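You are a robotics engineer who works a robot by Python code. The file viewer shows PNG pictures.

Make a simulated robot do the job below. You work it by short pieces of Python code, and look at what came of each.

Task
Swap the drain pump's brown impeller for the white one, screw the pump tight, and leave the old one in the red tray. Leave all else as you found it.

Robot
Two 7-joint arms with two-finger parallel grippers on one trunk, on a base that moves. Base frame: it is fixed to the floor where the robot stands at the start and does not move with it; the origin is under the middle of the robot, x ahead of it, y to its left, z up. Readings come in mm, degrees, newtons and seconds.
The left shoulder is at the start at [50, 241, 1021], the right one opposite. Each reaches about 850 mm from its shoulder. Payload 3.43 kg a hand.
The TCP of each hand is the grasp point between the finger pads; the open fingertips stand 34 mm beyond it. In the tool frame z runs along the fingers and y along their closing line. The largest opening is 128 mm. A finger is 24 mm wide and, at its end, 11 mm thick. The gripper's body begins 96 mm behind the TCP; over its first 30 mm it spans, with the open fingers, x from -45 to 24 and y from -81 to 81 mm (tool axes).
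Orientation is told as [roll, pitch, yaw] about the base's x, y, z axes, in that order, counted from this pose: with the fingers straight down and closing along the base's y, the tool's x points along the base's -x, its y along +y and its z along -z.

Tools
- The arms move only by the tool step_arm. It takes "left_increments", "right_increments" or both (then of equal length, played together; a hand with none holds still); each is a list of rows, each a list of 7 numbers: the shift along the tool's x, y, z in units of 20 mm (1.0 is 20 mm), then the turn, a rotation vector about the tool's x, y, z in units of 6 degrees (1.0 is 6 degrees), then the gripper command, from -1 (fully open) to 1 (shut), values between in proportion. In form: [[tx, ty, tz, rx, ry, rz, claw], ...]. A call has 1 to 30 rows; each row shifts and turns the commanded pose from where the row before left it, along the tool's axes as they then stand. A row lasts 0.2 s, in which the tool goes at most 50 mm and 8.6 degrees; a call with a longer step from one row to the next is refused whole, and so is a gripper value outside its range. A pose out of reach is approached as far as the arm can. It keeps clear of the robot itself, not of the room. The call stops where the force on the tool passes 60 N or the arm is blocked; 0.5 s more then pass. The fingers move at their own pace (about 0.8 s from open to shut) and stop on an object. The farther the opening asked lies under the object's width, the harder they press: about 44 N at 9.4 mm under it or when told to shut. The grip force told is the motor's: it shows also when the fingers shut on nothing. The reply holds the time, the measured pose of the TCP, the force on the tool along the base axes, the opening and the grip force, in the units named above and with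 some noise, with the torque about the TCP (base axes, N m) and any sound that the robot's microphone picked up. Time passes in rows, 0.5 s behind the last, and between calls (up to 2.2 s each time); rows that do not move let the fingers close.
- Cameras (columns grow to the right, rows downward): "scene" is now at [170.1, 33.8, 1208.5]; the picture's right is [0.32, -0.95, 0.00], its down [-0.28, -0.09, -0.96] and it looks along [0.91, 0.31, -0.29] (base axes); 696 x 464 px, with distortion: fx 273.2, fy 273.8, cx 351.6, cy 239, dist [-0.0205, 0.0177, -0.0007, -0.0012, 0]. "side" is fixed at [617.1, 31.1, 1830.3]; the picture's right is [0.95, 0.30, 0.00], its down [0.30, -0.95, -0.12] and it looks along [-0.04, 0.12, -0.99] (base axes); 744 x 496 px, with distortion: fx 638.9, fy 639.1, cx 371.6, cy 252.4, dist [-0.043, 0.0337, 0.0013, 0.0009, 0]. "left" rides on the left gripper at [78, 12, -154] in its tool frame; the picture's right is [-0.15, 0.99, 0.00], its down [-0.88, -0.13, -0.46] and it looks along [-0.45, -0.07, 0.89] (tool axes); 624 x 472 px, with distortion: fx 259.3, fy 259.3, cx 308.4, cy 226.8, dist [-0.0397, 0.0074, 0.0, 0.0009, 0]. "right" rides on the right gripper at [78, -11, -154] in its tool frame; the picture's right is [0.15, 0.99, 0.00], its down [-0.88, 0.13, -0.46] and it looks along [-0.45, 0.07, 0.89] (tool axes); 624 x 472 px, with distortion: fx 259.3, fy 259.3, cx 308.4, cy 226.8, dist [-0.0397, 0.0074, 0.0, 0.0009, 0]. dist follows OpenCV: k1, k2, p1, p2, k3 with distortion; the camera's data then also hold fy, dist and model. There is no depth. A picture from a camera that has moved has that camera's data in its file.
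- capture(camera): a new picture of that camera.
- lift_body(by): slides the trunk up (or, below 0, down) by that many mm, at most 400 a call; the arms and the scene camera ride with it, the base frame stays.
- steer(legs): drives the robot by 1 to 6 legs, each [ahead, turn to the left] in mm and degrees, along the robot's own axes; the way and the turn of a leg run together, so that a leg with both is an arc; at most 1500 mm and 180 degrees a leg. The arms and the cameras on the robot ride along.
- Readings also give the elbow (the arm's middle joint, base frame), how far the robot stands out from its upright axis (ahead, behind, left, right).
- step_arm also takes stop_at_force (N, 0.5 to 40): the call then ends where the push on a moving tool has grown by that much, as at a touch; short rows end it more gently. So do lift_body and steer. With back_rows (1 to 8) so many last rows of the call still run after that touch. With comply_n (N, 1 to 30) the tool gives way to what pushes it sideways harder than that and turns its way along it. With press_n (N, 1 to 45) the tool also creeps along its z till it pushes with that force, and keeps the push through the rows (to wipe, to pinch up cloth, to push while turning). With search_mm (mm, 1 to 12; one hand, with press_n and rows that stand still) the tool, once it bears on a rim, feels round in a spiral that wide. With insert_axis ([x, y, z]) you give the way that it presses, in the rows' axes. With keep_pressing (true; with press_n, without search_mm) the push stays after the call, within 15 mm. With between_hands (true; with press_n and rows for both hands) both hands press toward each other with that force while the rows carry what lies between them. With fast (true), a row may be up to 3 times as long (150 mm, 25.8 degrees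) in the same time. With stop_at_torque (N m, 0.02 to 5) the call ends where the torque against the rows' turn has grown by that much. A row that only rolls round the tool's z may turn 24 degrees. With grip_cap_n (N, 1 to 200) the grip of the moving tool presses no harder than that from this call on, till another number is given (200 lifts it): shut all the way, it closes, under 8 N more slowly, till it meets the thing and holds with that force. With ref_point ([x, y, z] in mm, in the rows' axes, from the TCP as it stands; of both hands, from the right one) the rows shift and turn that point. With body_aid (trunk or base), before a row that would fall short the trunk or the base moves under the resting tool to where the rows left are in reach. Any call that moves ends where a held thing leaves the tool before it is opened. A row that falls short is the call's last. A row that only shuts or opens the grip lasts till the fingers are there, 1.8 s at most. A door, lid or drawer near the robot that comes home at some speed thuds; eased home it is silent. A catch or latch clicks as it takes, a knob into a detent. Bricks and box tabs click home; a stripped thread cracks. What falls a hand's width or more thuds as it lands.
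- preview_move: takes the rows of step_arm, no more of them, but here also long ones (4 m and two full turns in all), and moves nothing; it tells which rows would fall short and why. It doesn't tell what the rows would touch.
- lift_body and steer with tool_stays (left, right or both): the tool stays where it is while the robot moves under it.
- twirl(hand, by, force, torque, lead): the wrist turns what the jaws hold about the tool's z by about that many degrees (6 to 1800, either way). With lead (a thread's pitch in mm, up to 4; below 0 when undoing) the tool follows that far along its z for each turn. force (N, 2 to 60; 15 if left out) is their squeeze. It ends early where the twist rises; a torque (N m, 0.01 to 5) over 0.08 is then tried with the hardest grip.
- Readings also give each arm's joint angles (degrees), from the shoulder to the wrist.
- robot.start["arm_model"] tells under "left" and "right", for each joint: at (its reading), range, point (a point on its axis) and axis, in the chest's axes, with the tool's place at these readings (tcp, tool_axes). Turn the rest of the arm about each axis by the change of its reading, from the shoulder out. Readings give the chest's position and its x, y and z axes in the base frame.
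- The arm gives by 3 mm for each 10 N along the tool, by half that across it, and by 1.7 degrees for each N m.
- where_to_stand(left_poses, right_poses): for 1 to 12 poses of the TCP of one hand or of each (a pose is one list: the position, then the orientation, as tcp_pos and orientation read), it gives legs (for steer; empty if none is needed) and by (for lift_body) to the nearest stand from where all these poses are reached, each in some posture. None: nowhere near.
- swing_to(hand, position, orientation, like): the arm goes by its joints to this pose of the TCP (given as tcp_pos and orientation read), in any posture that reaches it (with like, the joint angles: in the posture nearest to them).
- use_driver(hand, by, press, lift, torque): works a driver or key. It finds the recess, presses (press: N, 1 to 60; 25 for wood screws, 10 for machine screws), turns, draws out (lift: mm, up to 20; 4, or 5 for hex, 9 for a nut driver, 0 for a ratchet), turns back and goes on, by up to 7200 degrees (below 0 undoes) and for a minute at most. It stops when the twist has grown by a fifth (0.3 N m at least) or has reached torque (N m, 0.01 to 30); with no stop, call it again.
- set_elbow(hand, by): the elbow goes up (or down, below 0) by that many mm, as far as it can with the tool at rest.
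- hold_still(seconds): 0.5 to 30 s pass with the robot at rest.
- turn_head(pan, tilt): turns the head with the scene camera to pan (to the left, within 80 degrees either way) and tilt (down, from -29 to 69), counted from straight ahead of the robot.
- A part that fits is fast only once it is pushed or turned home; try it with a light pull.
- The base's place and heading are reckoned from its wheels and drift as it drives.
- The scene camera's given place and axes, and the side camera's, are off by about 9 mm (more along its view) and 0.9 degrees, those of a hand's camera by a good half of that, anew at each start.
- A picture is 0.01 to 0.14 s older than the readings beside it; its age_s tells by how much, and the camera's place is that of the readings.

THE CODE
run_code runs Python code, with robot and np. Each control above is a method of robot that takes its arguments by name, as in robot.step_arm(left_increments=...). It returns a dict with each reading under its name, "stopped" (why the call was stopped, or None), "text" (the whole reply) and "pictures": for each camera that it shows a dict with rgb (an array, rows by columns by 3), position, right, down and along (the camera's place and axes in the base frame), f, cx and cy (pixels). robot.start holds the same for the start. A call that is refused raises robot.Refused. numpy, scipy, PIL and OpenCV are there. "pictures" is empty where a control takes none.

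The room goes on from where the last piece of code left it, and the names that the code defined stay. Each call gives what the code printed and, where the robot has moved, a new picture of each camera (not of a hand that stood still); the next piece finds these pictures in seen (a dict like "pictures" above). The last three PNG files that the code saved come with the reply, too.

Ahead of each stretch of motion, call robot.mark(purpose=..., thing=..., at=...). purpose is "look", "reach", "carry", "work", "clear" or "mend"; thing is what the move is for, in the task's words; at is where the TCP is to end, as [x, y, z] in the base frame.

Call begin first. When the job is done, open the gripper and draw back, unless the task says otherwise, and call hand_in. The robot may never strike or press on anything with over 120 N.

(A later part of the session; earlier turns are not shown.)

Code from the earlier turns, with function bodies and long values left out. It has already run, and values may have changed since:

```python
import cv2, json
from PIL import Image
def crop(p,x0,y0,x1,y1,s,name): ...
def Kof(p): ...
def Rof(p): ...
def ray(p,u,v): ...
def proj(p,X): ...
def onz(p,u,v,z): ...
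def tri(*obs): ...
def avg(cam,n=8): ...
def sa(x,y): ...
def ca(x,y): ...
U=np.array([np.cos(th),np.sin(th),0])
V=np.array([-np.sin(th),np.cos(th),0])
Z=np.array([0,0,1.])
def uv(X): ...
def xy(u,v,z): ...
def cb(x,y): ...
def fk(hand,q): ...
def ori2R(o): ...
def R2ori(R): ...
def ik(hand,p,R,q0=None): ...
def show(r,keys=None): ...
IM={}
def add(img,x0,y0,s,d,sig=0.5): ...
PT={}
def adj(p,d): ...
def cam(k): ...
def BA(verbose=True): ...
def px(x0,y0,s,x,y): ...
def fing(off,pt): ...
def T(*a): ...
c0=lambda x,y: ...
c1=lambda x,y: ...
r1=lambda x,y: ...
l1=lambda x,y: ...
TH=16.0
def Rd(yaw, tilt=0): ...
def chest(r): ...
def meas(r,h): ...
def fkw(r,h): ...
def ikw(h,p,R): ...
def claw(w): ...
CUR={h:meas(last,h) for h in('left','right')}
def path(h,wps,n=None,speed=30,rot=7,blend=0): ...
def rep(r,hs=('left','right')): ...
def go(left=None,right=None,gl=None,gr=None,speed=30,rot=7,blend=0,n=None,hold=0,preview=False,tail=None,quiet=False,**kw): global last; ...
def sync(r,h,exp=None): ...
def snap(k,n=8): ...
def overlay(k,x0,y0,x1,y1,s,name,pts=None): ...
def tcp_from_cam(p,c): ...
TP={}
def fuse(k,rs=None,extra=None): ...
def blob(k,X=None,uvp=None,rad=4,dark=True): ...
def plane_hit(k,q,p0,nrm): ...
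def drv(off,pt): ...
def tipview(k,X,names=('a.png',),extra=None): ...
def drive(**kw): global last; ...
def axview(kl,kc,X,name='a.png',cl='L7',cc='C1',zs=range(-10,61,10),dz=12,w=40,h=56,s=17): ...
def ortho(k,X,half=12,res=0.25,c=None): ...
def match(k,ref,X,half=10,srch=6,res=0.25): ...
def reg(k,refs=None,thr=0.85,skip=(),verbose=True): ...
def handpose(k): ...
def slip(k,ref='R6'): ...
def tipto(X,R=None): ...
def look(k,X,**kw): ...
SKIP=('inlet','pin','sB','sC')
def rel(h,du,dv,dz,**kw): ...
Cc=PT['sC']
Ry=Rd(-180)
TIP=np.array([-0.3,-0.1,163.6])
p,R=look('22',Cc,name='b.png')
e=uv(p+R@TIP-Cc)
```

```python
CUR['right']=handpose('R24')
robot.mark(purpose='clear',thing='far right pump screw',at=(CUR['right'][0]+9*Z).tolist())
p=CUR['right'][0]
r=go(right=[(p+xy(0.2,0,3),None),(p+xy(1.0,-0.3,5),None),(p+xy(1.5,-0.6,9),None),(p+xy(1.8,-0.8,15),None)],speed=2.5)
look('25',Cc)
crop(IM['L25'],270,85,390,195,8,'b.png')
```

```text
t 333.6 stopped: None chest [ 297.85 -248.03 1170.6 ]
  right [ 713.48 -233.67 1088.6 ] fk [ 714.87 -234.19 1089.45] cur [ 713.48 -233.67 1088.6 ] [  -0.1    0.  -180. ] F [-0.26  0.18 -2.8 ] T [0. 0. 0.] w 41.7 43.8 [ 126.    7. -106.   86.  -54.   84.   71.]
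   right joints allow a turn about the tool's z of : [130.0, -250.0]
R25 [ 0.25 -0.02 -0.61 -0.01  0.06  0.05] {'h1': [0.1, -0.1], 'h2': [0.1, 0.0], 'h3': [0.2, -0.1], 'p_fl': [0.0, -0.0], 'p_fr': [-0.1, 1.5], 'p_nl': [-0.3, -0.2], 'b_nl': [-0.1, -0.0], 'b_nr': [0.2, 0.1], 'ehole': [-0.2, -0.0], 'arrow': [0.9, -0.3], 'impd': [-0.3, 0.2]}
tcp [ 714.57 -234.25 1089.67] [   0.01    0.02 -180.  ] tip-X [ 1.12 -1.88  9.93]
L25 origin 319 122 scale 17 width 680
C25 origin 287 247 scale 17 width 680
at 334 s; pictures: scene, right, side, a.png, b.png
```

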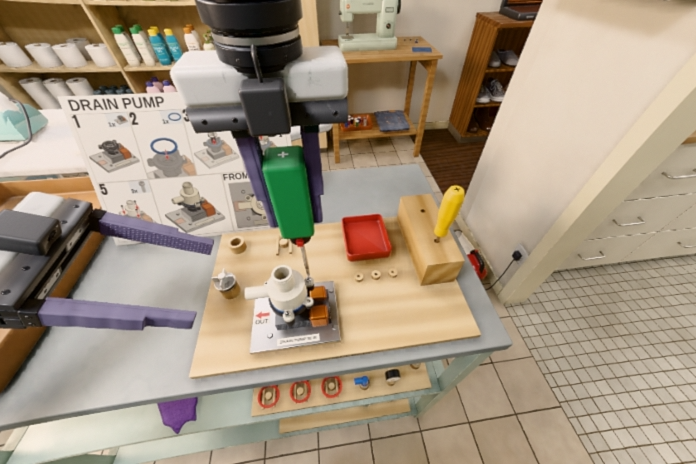

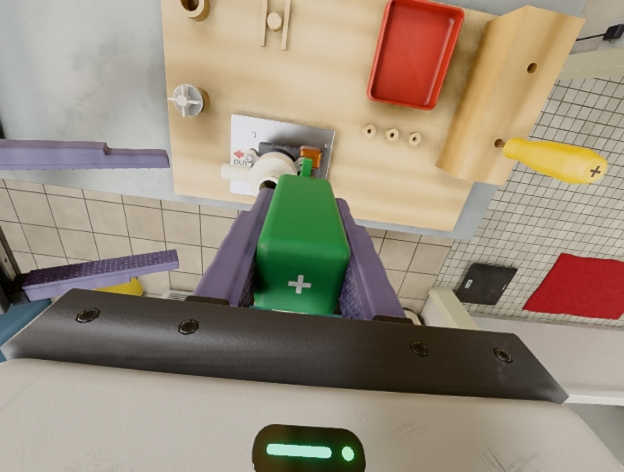

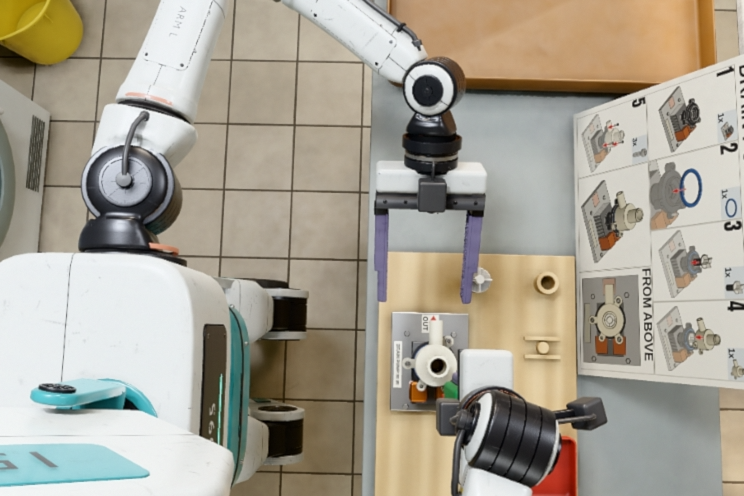

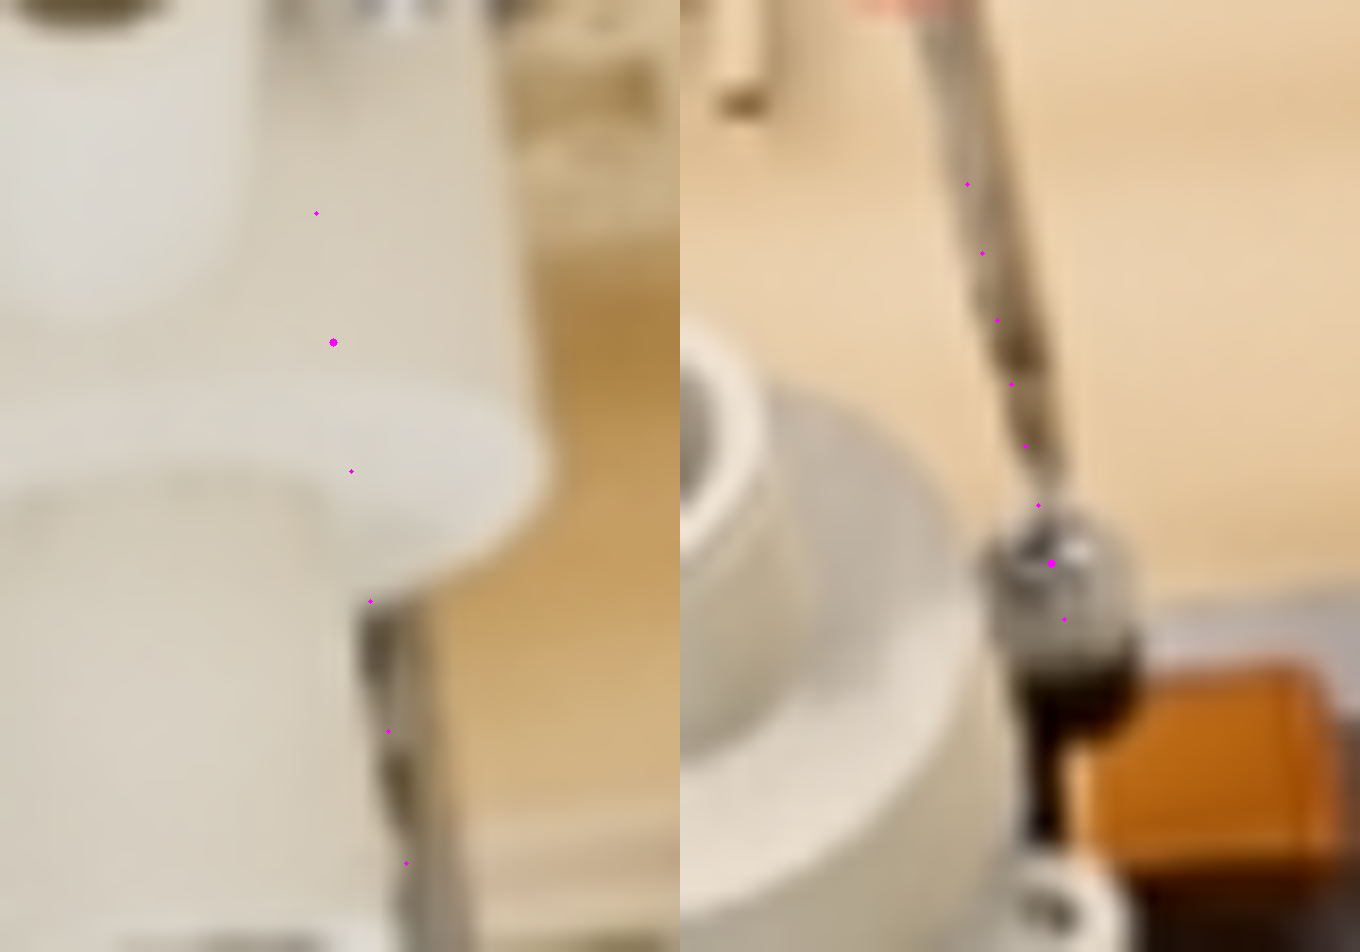

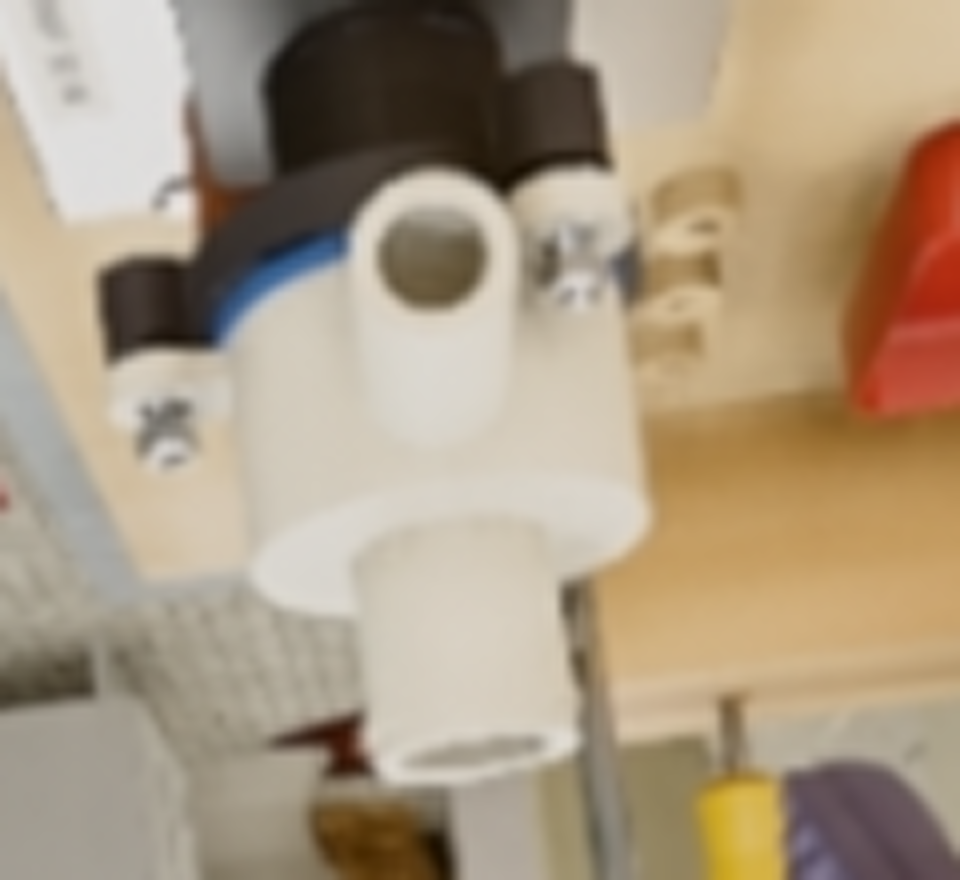

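```python
PC=(PT['sA']+PT['sB']+PT['sC'])/3; print('centre',uv(PC))
for n,q in [('top L',(313,720)),('top R',(812,632)),('inlet L',(466,960)),('inlet R',(722,920)),('lugA top',(140,515)),('lugA bot',(133,462)),('bossA bot',(124,352)),('ring',(268,420))]:
    print(n,uv(plane_hit('L7',px(270,85,10,*q),PC,V)))
def wire(k,circles,x0,y0,x1,y1,s,name=None):
    c=crop(IM[k],x0,y0,x1,y1,s,name or 'a.png').copy(); a=np.linspace(0,2*np.pi,24,endpoint=False)
    for X,rad in circles:
        for q in (proj(cam(k),X+rad*(np.cos(a)[:,None]*U+np.sin(a)[:,None]*V))-[x0,y0]+.5)*s-.5:
            cv2.circle(c,tuple(int(round(t)) for t in q),2,(255,0,255),-1)
    Image.fromarray(c).save(name or 'a.png'); return c
def multi(ks,X,circles,name='a.png',half=35,size=560):
    ims=[]
    for k in ks:
        c=cam(k); q=proj(c,X)[0]; h=int(half*c['f']/((X-c['position'])@c['along'])); s=max(1,round(size/(2*h)))
        H,W=IM[k]['rgb'].shape[:2]; x0=int(np.clip(q[0]-h,0,W-2*h));y0=int(np.clip(q[1]-h,0,H-2*h))
        im=wire(k,circles,x0,y0,x0+2*h,y0+2*h,s,name); o=np.zeros((size,size,3),np.uint8); im=im[:size,:size]; o[:im.shape[0],:im.shape[1]]=im; ims.append(o); print(k,'origin',x0,y0,'scale',s)
    if len(ims)==4: Image.fromarray(np.vstack([np.hstack(ims[:2]),np.hstack(ims[2:])])).save(name)
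    else: Image.fromarray(np.hstack(ims)).save(name)
I0=PT['imp']*[1,1,0]
multi(['R21','R16','C21','C0'],I0+870*Z,[(I0+888.7*Z,6),(I0+870*Z,19),(I0+830.4*Z,16)],size=640)
PARK=xy(660,-450,1085)
Rw=[(xy(722,-262,1105),Ry),(PARK,Ry)]
Lw=[(xy(685,-130,1040),Rd(-90,30)),(xy(694.5,-199.2,1020),Rd(-90))]
go(right=Rw,left=Lw,gl=claw(74),blend=2,n=16,preview=True)
```

```text
centre [ 694.55 -199.25  916.22]
top L [ 665.96 -199.25  939.08]
top R [ 723.65 -199.25  937.64]
inlet L [ 679.83 -199.25  969.41]
inlet R [ 709.13 -199.25  969.06]
lugA top [ 648.92 -199.25  911.75]
lugA bot [ 648.86 -199.25  905.3 ]
bossA bot [ 649.38 -199.25  891.95]
ring [ 665.17 -199.25  902.92]
R21 origin 159 71 scale 11
R16 origin 211 78 scale 12
C21 origin 206 261 scale 17
C0 origin 367 285 scale 23
16 every row is in reach
at 334 s; pictures: scene, side, a.png
```

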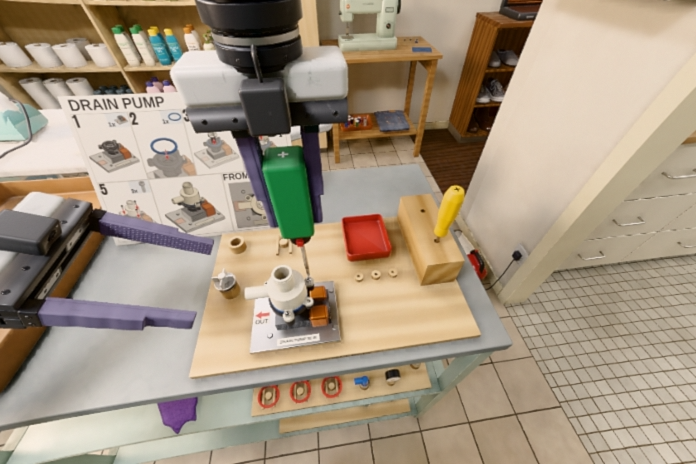

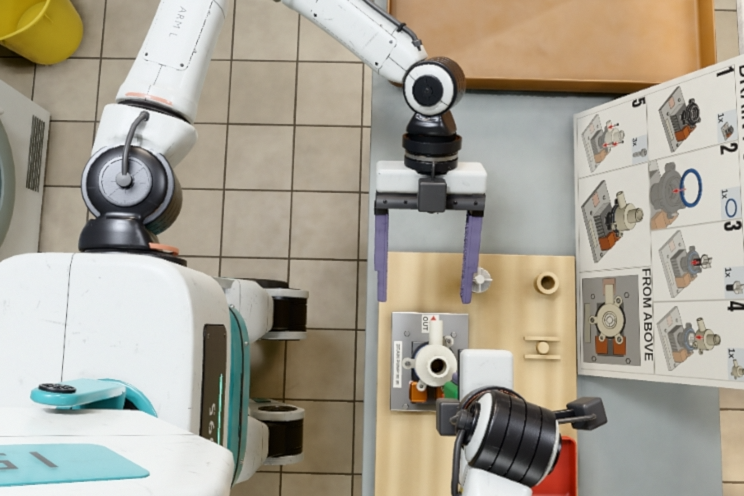

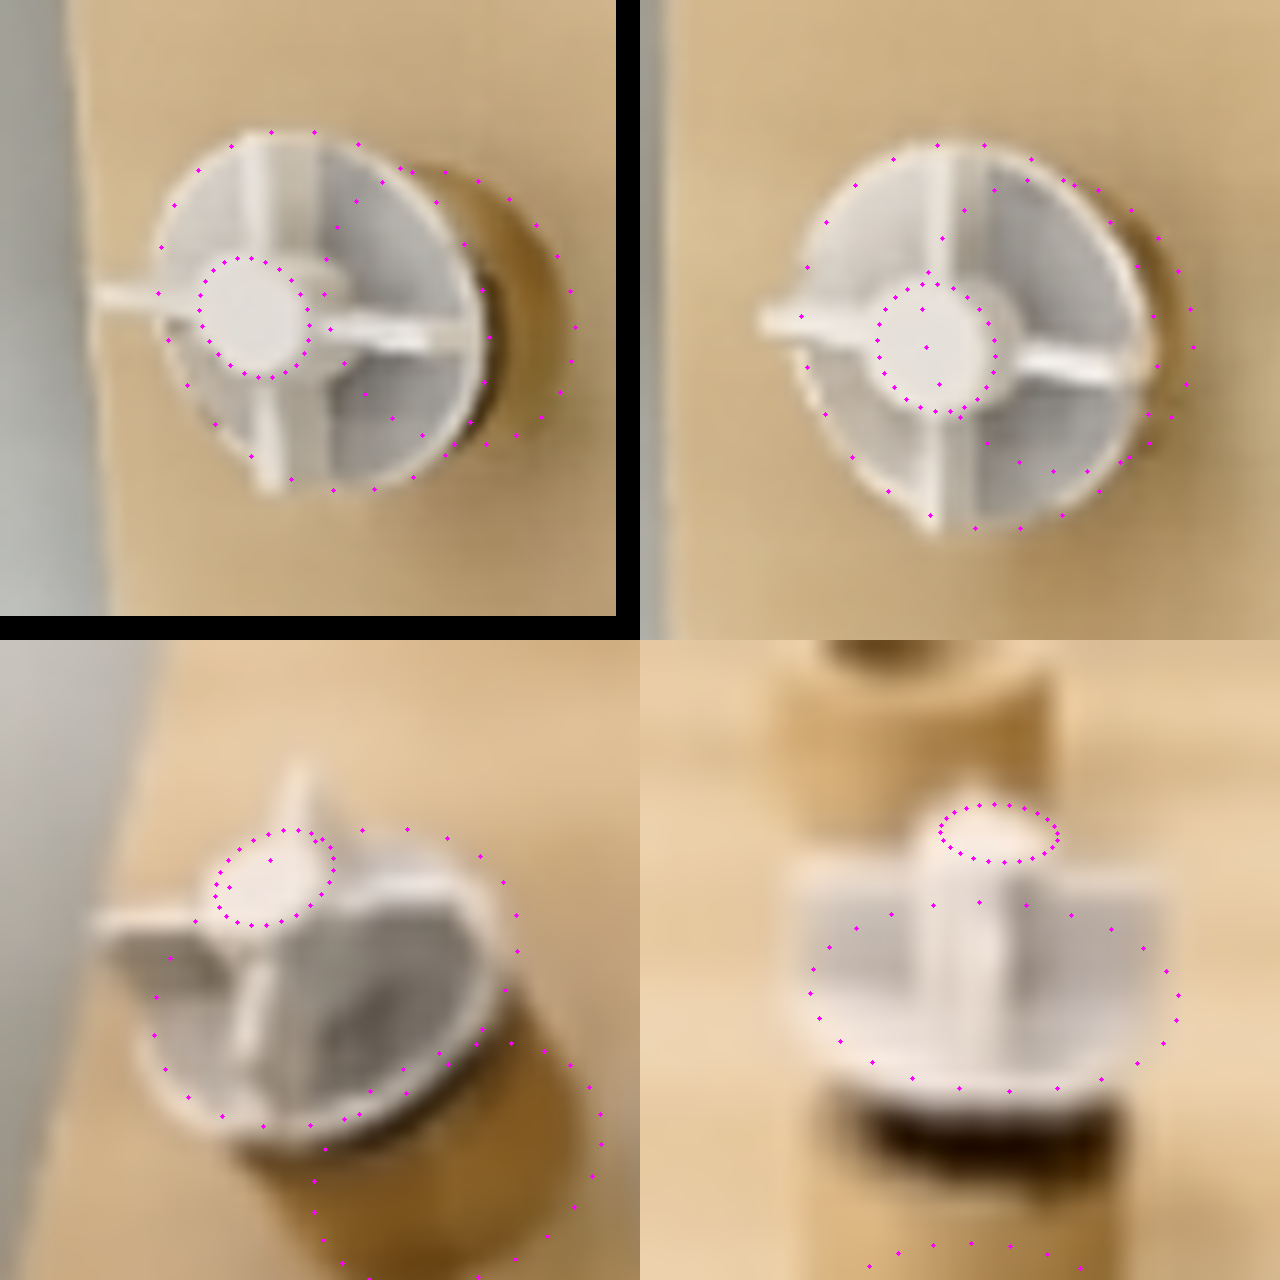

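```python
CUR['right']=handpose('R25')
robot.mark(purpose='reach',thing='pump cover',at=xy(694.5,-199.2,959).tolist())
r=go(right=Rw,left=Lw,gl=claw(74),blend=2,n=16)
import io,contextlib
def snaps(k,cams='LCR'):
    for c in cams:
        snap(c+k)
        if c in 'LR':
            with contextlib.redirect_stdout(io.StringIO()): fuse(c+k)
snaps('26')
p,R=reg('L26',skip=SKIP); print(uv(p),R2ori(R)-[0,0,TH],uv(TP['L26'][0]))
P0=PC*[1,1,0]
COV=lambda dz=0,P0=P0:[(P0+(938.5+dz)*Z,29),(P0+(969.6+dz)*Z,10.2)]
wire('L26',COV()+[(PT[n]+4*Z,4) for n in('sA','sB','sC')],200,60,420,280,5,'a.png');
```

```text
t 337.4 stopped: None chest [ 297.13 -247.29 1171.6 ]
  left [ 694.81 -200.04 1018.5 ] fk [ 695.19 -199.38 1019.32] cur [ 694.59 -199.45 1019.55] [ -0.2   0.2 -89.9] F [ 0.31  0.33 -0.5 ] T [-0.02  0.01  0.  ] w 74.1 0.1 [108.  23. -94. 104. 106. -89.  -9.]
  right [ 661.3  -447.89 1082.7 ] fk [ 660.22 -447.52 1082.56] cur [ 660.39 -449.37 1084.31] [  -0.1   -0.1 -180. ] F [ 0.27 -0.5  -2.7 ] T [ 0.03  0.   -0.01] w 41.7 43.6 [ 133.   48. -111.  117.  -60.   88.   64.]
   left joints allow a turn about the tool's z of : [160.0, -220.0]
   right joints allow a turn about the tool's z of : [120.0, -240.0]
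L26 [ 0.76  0.54  0.91  0.02 -0.04  0.13] {'h2': [0.3, 0.0], 'h3': [-0.0, -0.3], 'p_nl': [-0.5, 0.0], 'p_nr': [-0.3, -0.3], 'impd': [0.8, 0.4]}
[ 695.54 -200.28 1018.3 ] [ -0.17   0.19 -90.02] [ 695.05 -199.36 1018.89]
at 337 s; pictures: scene, right, left, side, a.png
```

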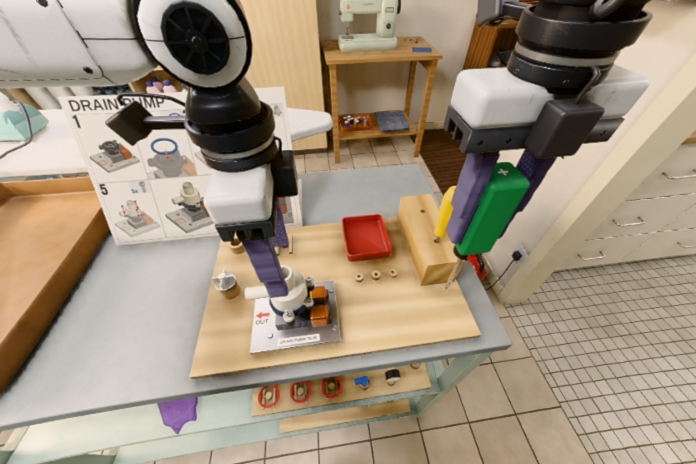

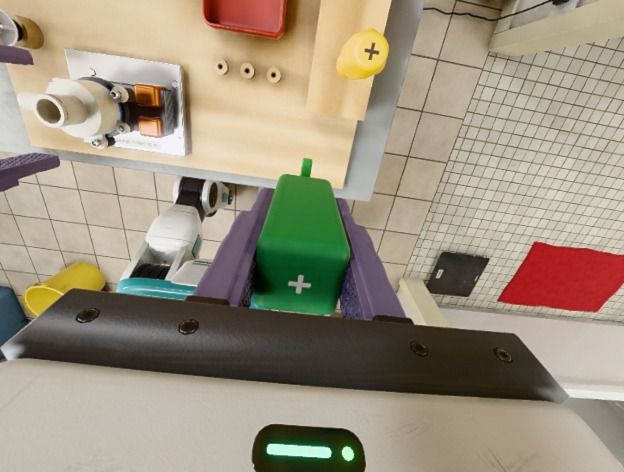

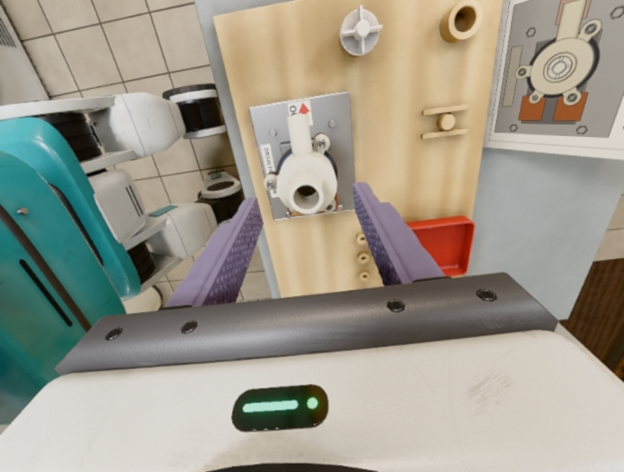

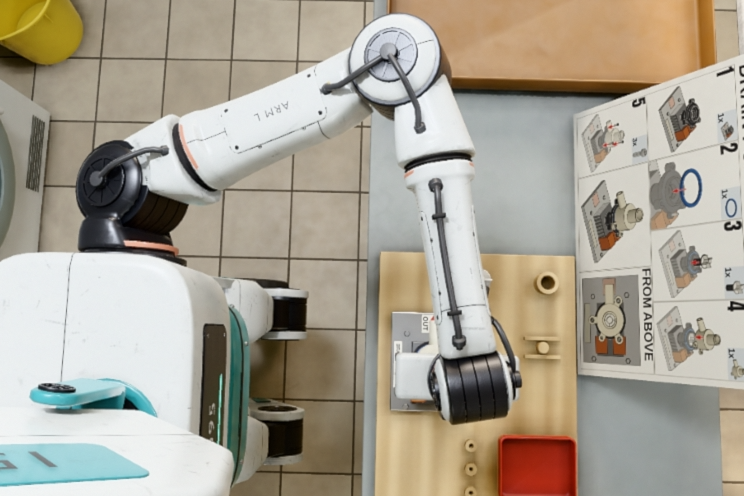

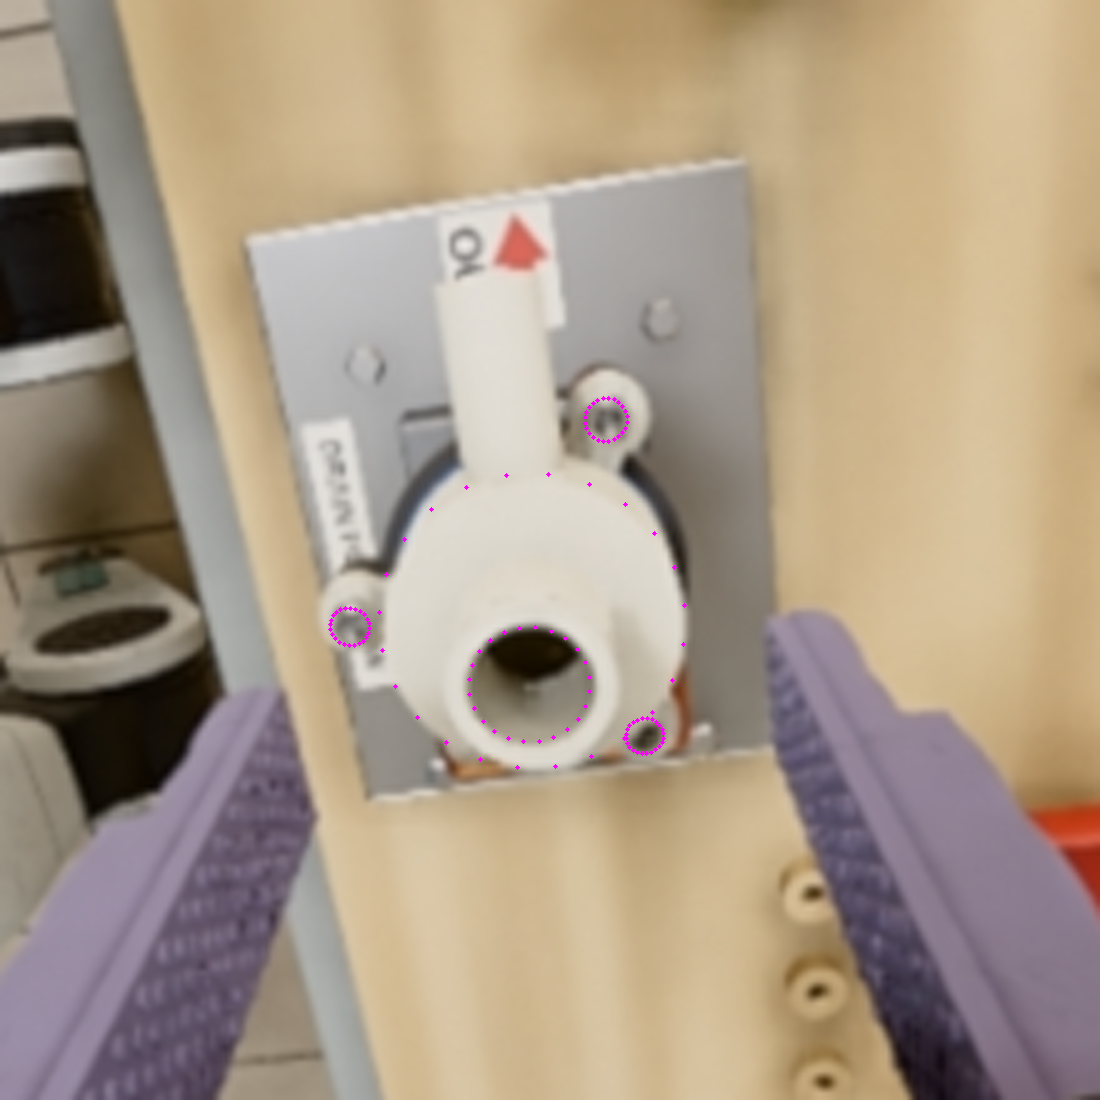

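```python
c=cam('L26')
REFL={n:('L26',PT[n]) for n in ['h1','h2','h3','p_fl','p_nl','p_nr','b_nl','peg','cup']}
for n,q,z in [('bolt1',(365,366),845),('bolt2',(661,320),845),('arrow',(518,235),843.5),('lab',(328,440),843.5)]: REFL[n]=('L26',onz(c,*px(200,60,5,*q),z))
for n,q in [('rail1',(423,111.5)),('rail2',(422,135.5))]: REFL[n]=('L26',onz(c,*q,836))
CUR['left']=(0.5*(handpose('L26')[0]+TP['L26'][0]),TP['L26'][1])
r=go(left=[(xy(694.6,-199.1,959.5),Rd(-90))],speed=18)
snaps('27'); p,R=reg('L27',REFL); print(uv(p),R2ori(R)-[0,0,TH],uv(TP['L27'][0]))
multi(['L27','R27'],P0+925*Z,COV(),half=60,size=700)
```

```text
t 338.9 stopped: None chest [ 298.33 -247.13 1171.  ]
  left [ 693.43 -200.46  961.9 ] fk [ 695.04 -198.66  961.53] cur [ 694.25 -199.51  960.22] [  0.2   0.1 -89.9] F [ 0.38  0.93 -0.7 ] T [ 0.04  0.02 -0.04] w 74.1 0.1 [103.  23. -99. 107. 100. -83.  -7.]
   left joints allow a turn about the tool's z of : [160.0, -210.0]
L27 [ 0.35  0.6   0.99 -0.02 -0.02  0.05] {'h1': [0.1, -0.3], 'h2': [-0.5, -0.1], 'p_fl': [-0.1, 0.3], 'p_nl': [-0.2, -0.0], 'p_nr': [0.0, 0.2], 'peg': [-0.0, 0.0], 'bolt1': [0.0, -0.1], 'bolt2': [0.1, 0.1], 'arrow': [0.1, -0.2], 'lab': [0.2, 0.0], 'rail1': [-0.0, 0.2], 'rail2': [0.2, -0.1]}
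[ 694.12 -200.25  960.52] [  0.19   0.1  -89.99] [ 694.   -199.18  961.1 ]
L27 origin 231 127 scale 5
R27 origin 28 53 scale 6
at 339 s; pictures: scene, left, side, a.png
```

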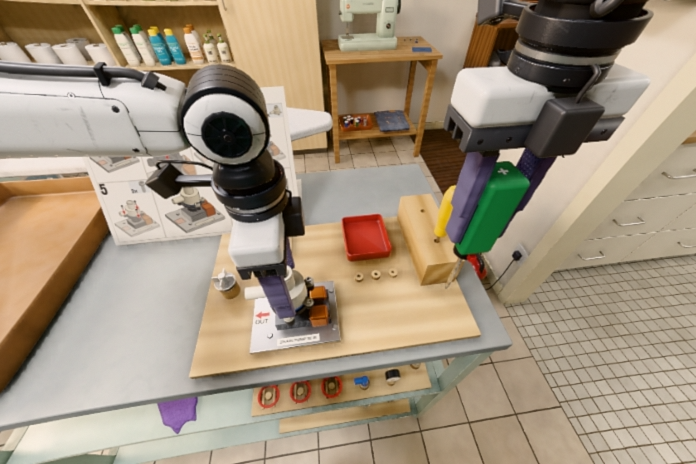

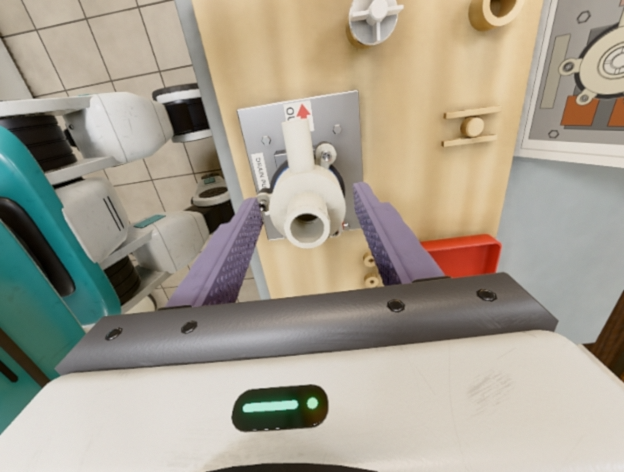

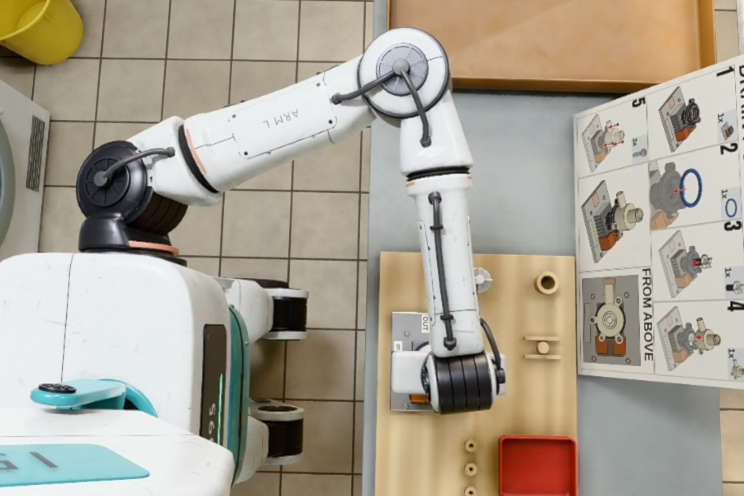

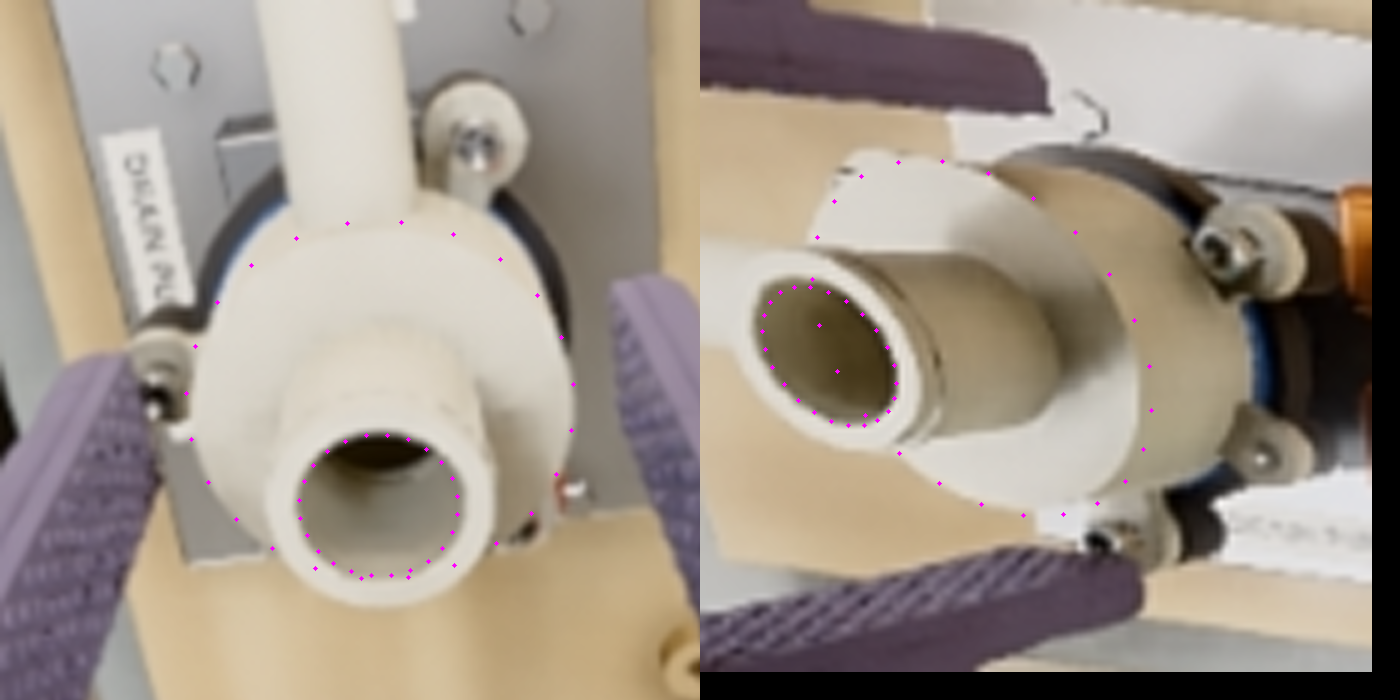

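```python
r=go(left=[(CUR['left'][0],None)],gl=1,n=1,hold=2,grip_cap_n=20)
snaps('28'); p,R=reg('L28',REFL); print(uv(p),R2ori(R)-[0,0,TH]); COVPOSE=(p,R); COVRAW=TP['L28']
robot.mark(purpose='carry',thing='pump cover',at=xy(675,-76,886).tolist())
r=rel('left',0,0,16,speed=2.5,stop_at_force=5)
snaps('29'); p,R=reg('L29',REFL); print(uv(p))
multi(['L29','R29'],P0+925*Z,[],half=60,size=700)
```

```text
t 340.7 stopped: None chest [ 298.33 -247.13 1171.  ]
  left [ 693.81 -200.57  961.5 ] fk [ 695.29 -199.11  960.95] cur [ 694.12 -199.83  960.6 ] [  0.2   0.1 -90. ] F [-0.32 -0.01  1.1 ] T [-0.    0.05  0.01] w 56.3 17.1 [103.  23. -99. 107. 100. -83.  -8.]
   left_mean force : [0.12, 0.02, 0.14]
   right_mean force : [0.1, 0.14, -3.04]
   left joints allow a turn about the tool's z of : [160.0, -210.0]
L28 [ 0.36  0.45  0.77 -0.07 -0.02  0.19] {'p_fl': [-0.2, 0.3], 'p_nl': [-0.1, -0.1], 'peg': [-0.0, 0.1], 'bolt1': [0.1, -0.0], 'bolt2': [0.1, -0.0], 'arrow': [0.1, -0.2], 'lab': [0.1, -0.1], 'rail1': [-0.1, 0.2], 'rail2': [0.2, -0.1]}
[ 694.51 -200.39  960.27] [  0.27   0.06 -90.24]
t 342.7 stopped: None chest [ 298.33 -247.13 1171.  ]
  left [ 694.26 -200.5   978.2 ] fk [ 694.67 -199.23  977.11] cur [ 694.16 -200.03  977.08] [  0.2   0.1 -90. ] F [0.04 0.82 0.6 ] T [ 0.01 -0.03  0.01] w 56.3 17.0 [104.  23. -98. 107. 102. -84.  -8.]
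   left joints allow a turn about the tool's z of : [160.0, -210.0]
L29 [ 0.01  0.26  1.08 -0.06 -0.04  0.05] {'p_fl': [-0.3, 0.3], 'p_nl': [-0.0, -0.1], 'peg': [-0.2, 0.1], 'bolt1': [-0.1, -0.3], 'bolt2': [0.2, 0.1], 'arrow': [0.1, -0.1], 'lab': [0.1, 0.0], 'rail1': [-0.0, -0.0], 'rail2': [0.2, -0.1]}
[ 693.91 -200.54  976.38]
L29 origin 236 124 scale 5
R29 origin 28 53 scale 6
at 343 s; pictures: scene, left, side, a.png
```

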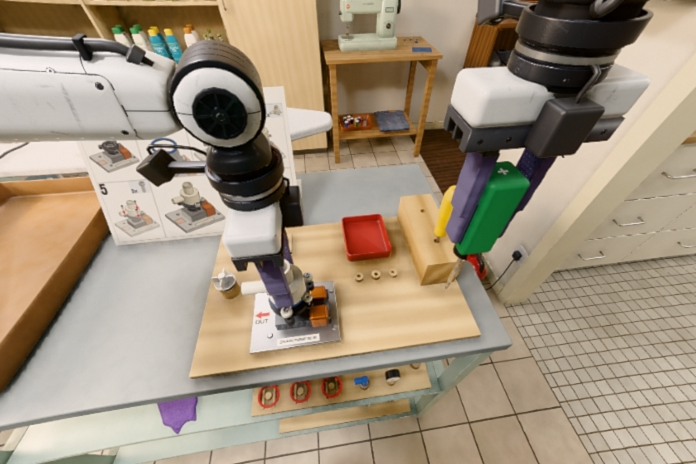

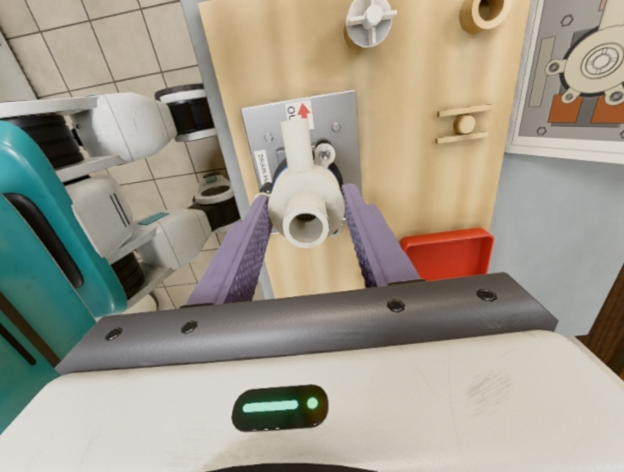

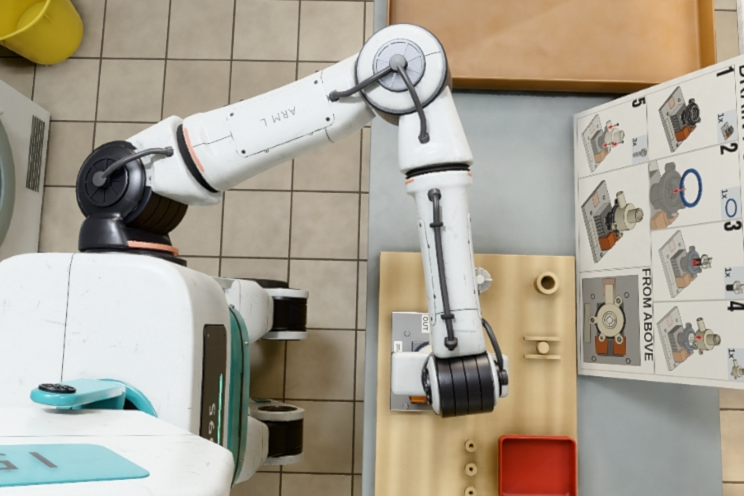

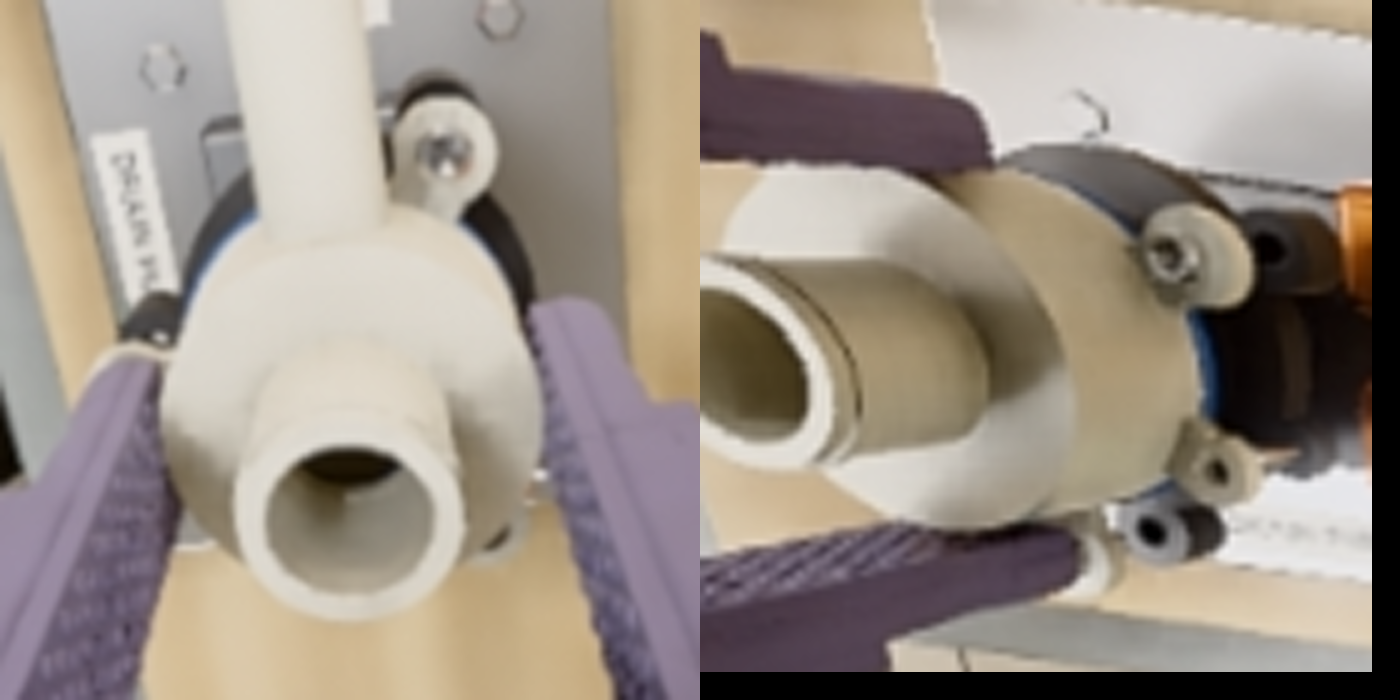

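```python
def gam(im,g=0.55): return (255*(im/255.)**g).astype(np.uint8)
Image.fromarray(np.vstack([gam(crop(IM[k],50,70,160,160,8,'a.png')) for k in('R28','R29')])).save('a.png')
Image.fromarray(np.hstack([gam(crop(IM[k],255,265,325,340,10,'b.png')) for k in('C28','C29')])).save('b.png')
c=crop(IM['C21'],85,100,300,245,6,'c.png')
```

```text
at 343 s; pictures: a.png, b.png, c.png
```

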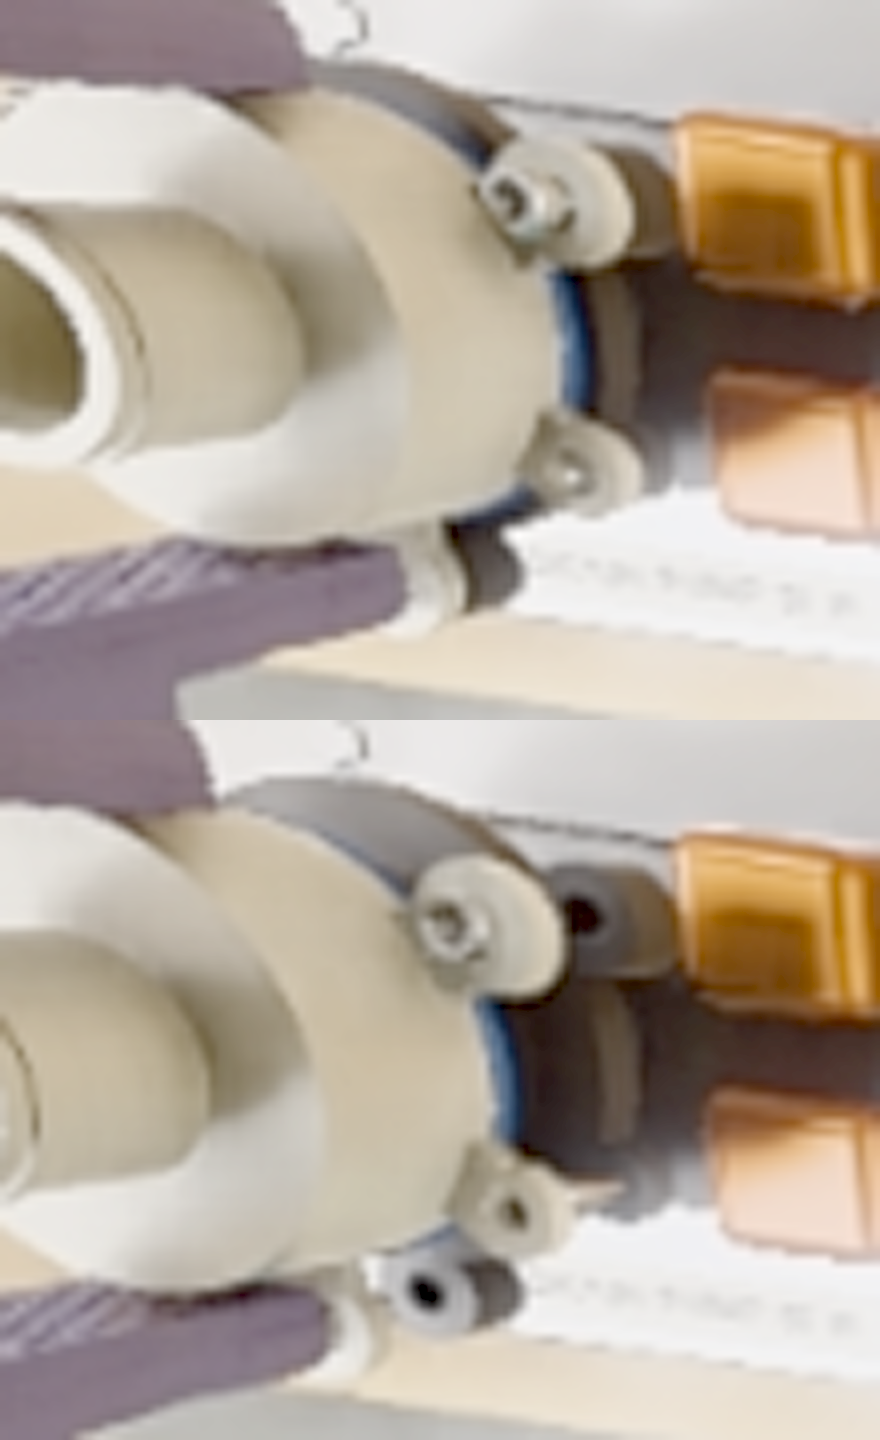

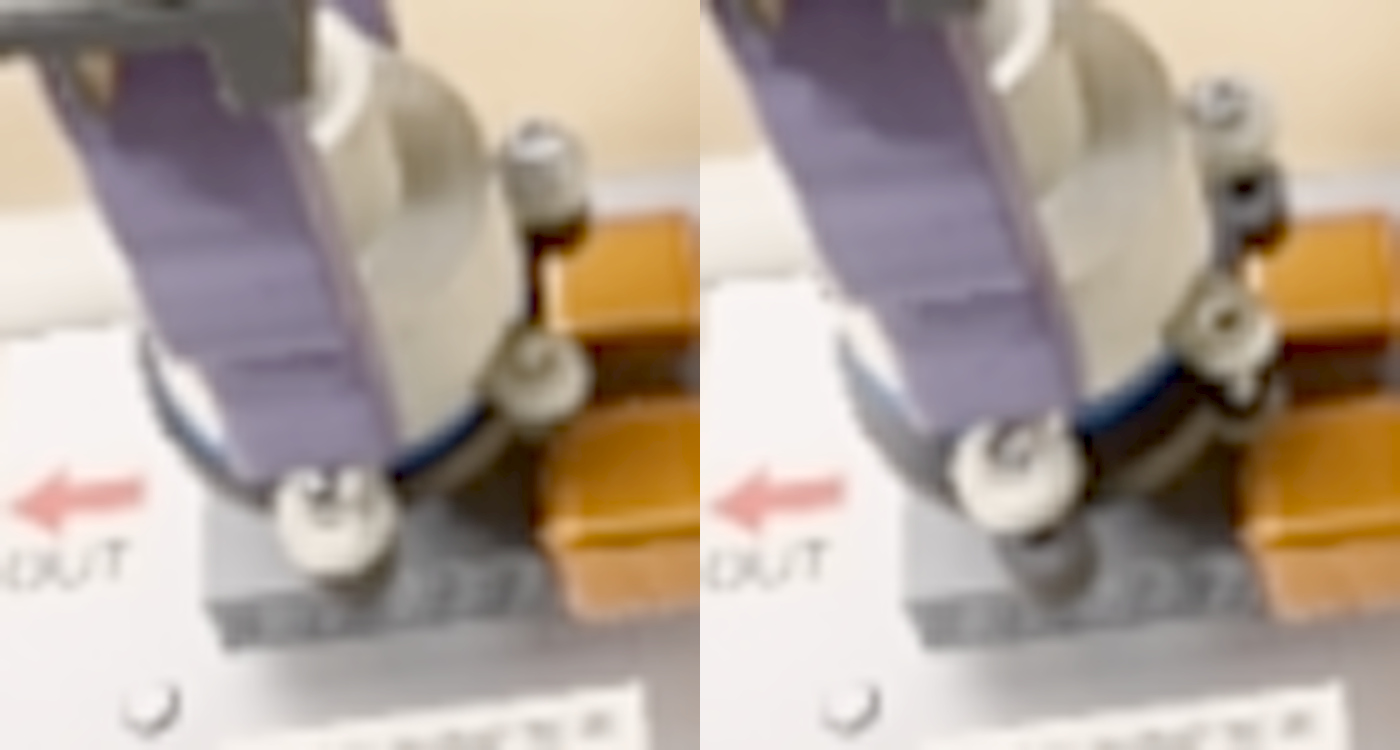

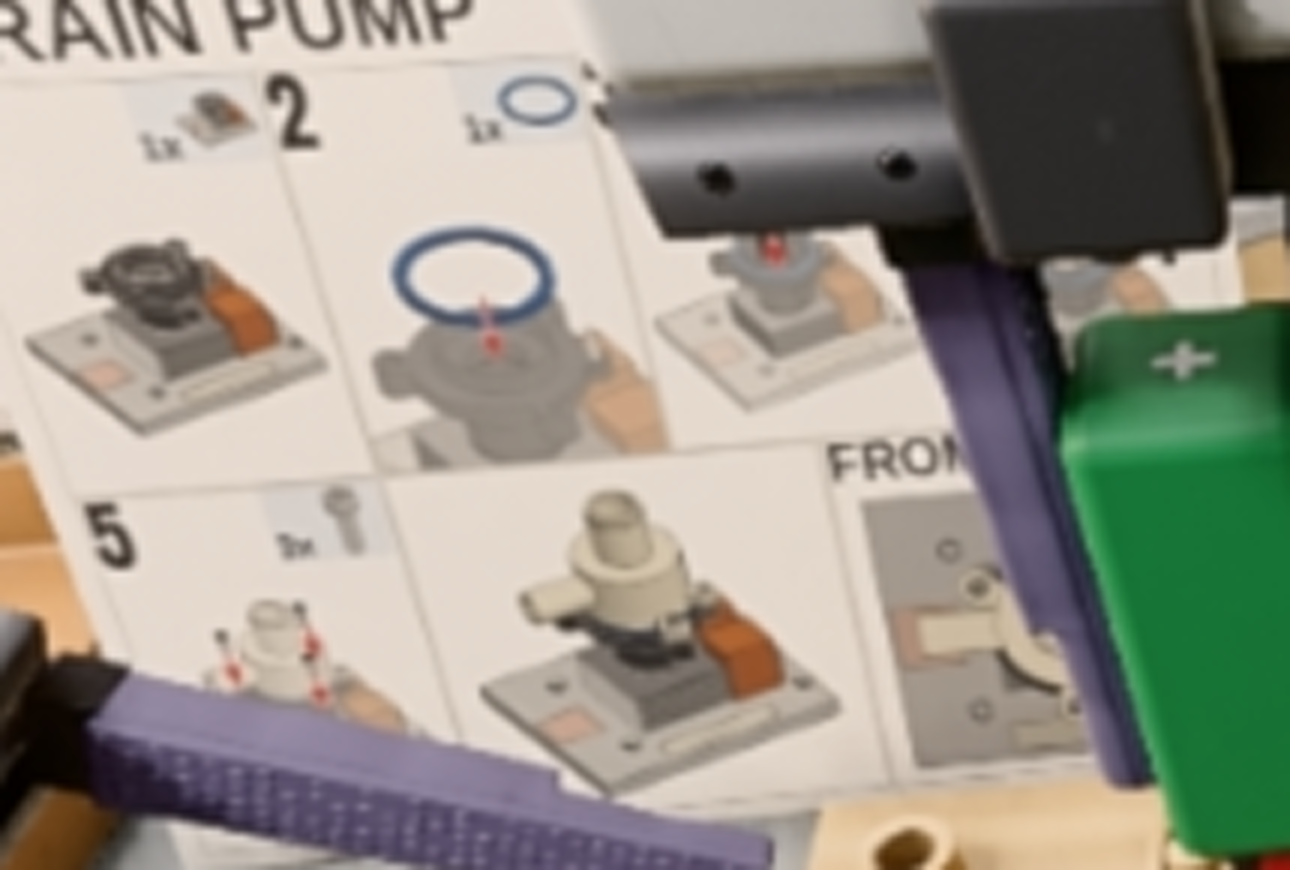

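```python
Rl=Rd(-90); p=CUR['left'][0]
r=go(left=[(p+28*Z,Rl),(xy(690,-170,1012),Rl),(xy(678,-95,995),Rl),(xy(675,-76,955),Rl),(xy(675,-76,898),Rl)],speed=17,blend=1)
snaps('30'); multi(['L30','R30'],xy(675,-76,860),[],half=60,size=700,name='b.png')
r=rel('left',0,0,-14,speed=1.5,stop_at_force=3)
snaps('31'); p,R=reg('L31',REFL); print(uv(p),uv(TP['L31'][0]))
multi(['L31','C31'],xy(675,-76,860),[],half=60,size=700,name='c.png')
multi(['R31','C31'],P0+910*Z,[],half=50,size=700)
```

```text
t 346.4 stopped: None chest [ 298.33 -247.13 1170.8 ]
  left [677.28 -75.43 897.1 ] fk [676.28 -74.7  897.06] cur [675.68 -75.83 897.73] [  0.2   0.1 -90. ] F [ 0.2   0.67 -0.6 ] T [-0.    0.03 -0.02] w 56.3 17.1 [  97.   47. -106.  121.   88.  -79.  -16.]
   left joints allow a turn about the tool's z of : [150.0, -180.0]
L30 origin 230 129 scale 5
R30 origin 0 64 scale 8
t 349.0 stopped: stopped in row 11 (left hand): the force on the tool changed by as much as was asked; the commanded pose now lies on the row's line, as far along as the tool got chest [ 298.24 -247.1  1170.7 ]
  left [675.3 -76.1 886.7] fk [676.36 -75.59 887.1 ] cur [675.3 -76.1 886.7] [  0.2   0.1 -90. ] F [-0.31 -0.33  0.8 ] T [ 0.02  0.02 -0.02] w 56.3 16.7 [  96.   46. -106.  121.   87.  -78.  -16.]
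   left joints allow a turn about the tool's z of : [150.0, -180.0]
   stopped in row 11 (left hand) : the force on the tool changed by as much as was asked; the commanded pose now lies on the row's line, as far along as the tool got
L31 [ 0.54  2.25  1.2  -0.03  0.08  0.28] {'b_nl': [0.1, 0.2], 'cup': [0.1, 0.3], 'arrow': [-0.2, -2.0]}
[675.7  -78.49 886.54] [675.33 -75.78 886.55]
L31 origin 226 127 scale 4
C31 origin 182 293 scale 10
R31 origin 50 64 scale 8
C31 origin 257 263 scale 11
at 349 s; pictures: scene, left, side, b.png, c.png, a.png
```

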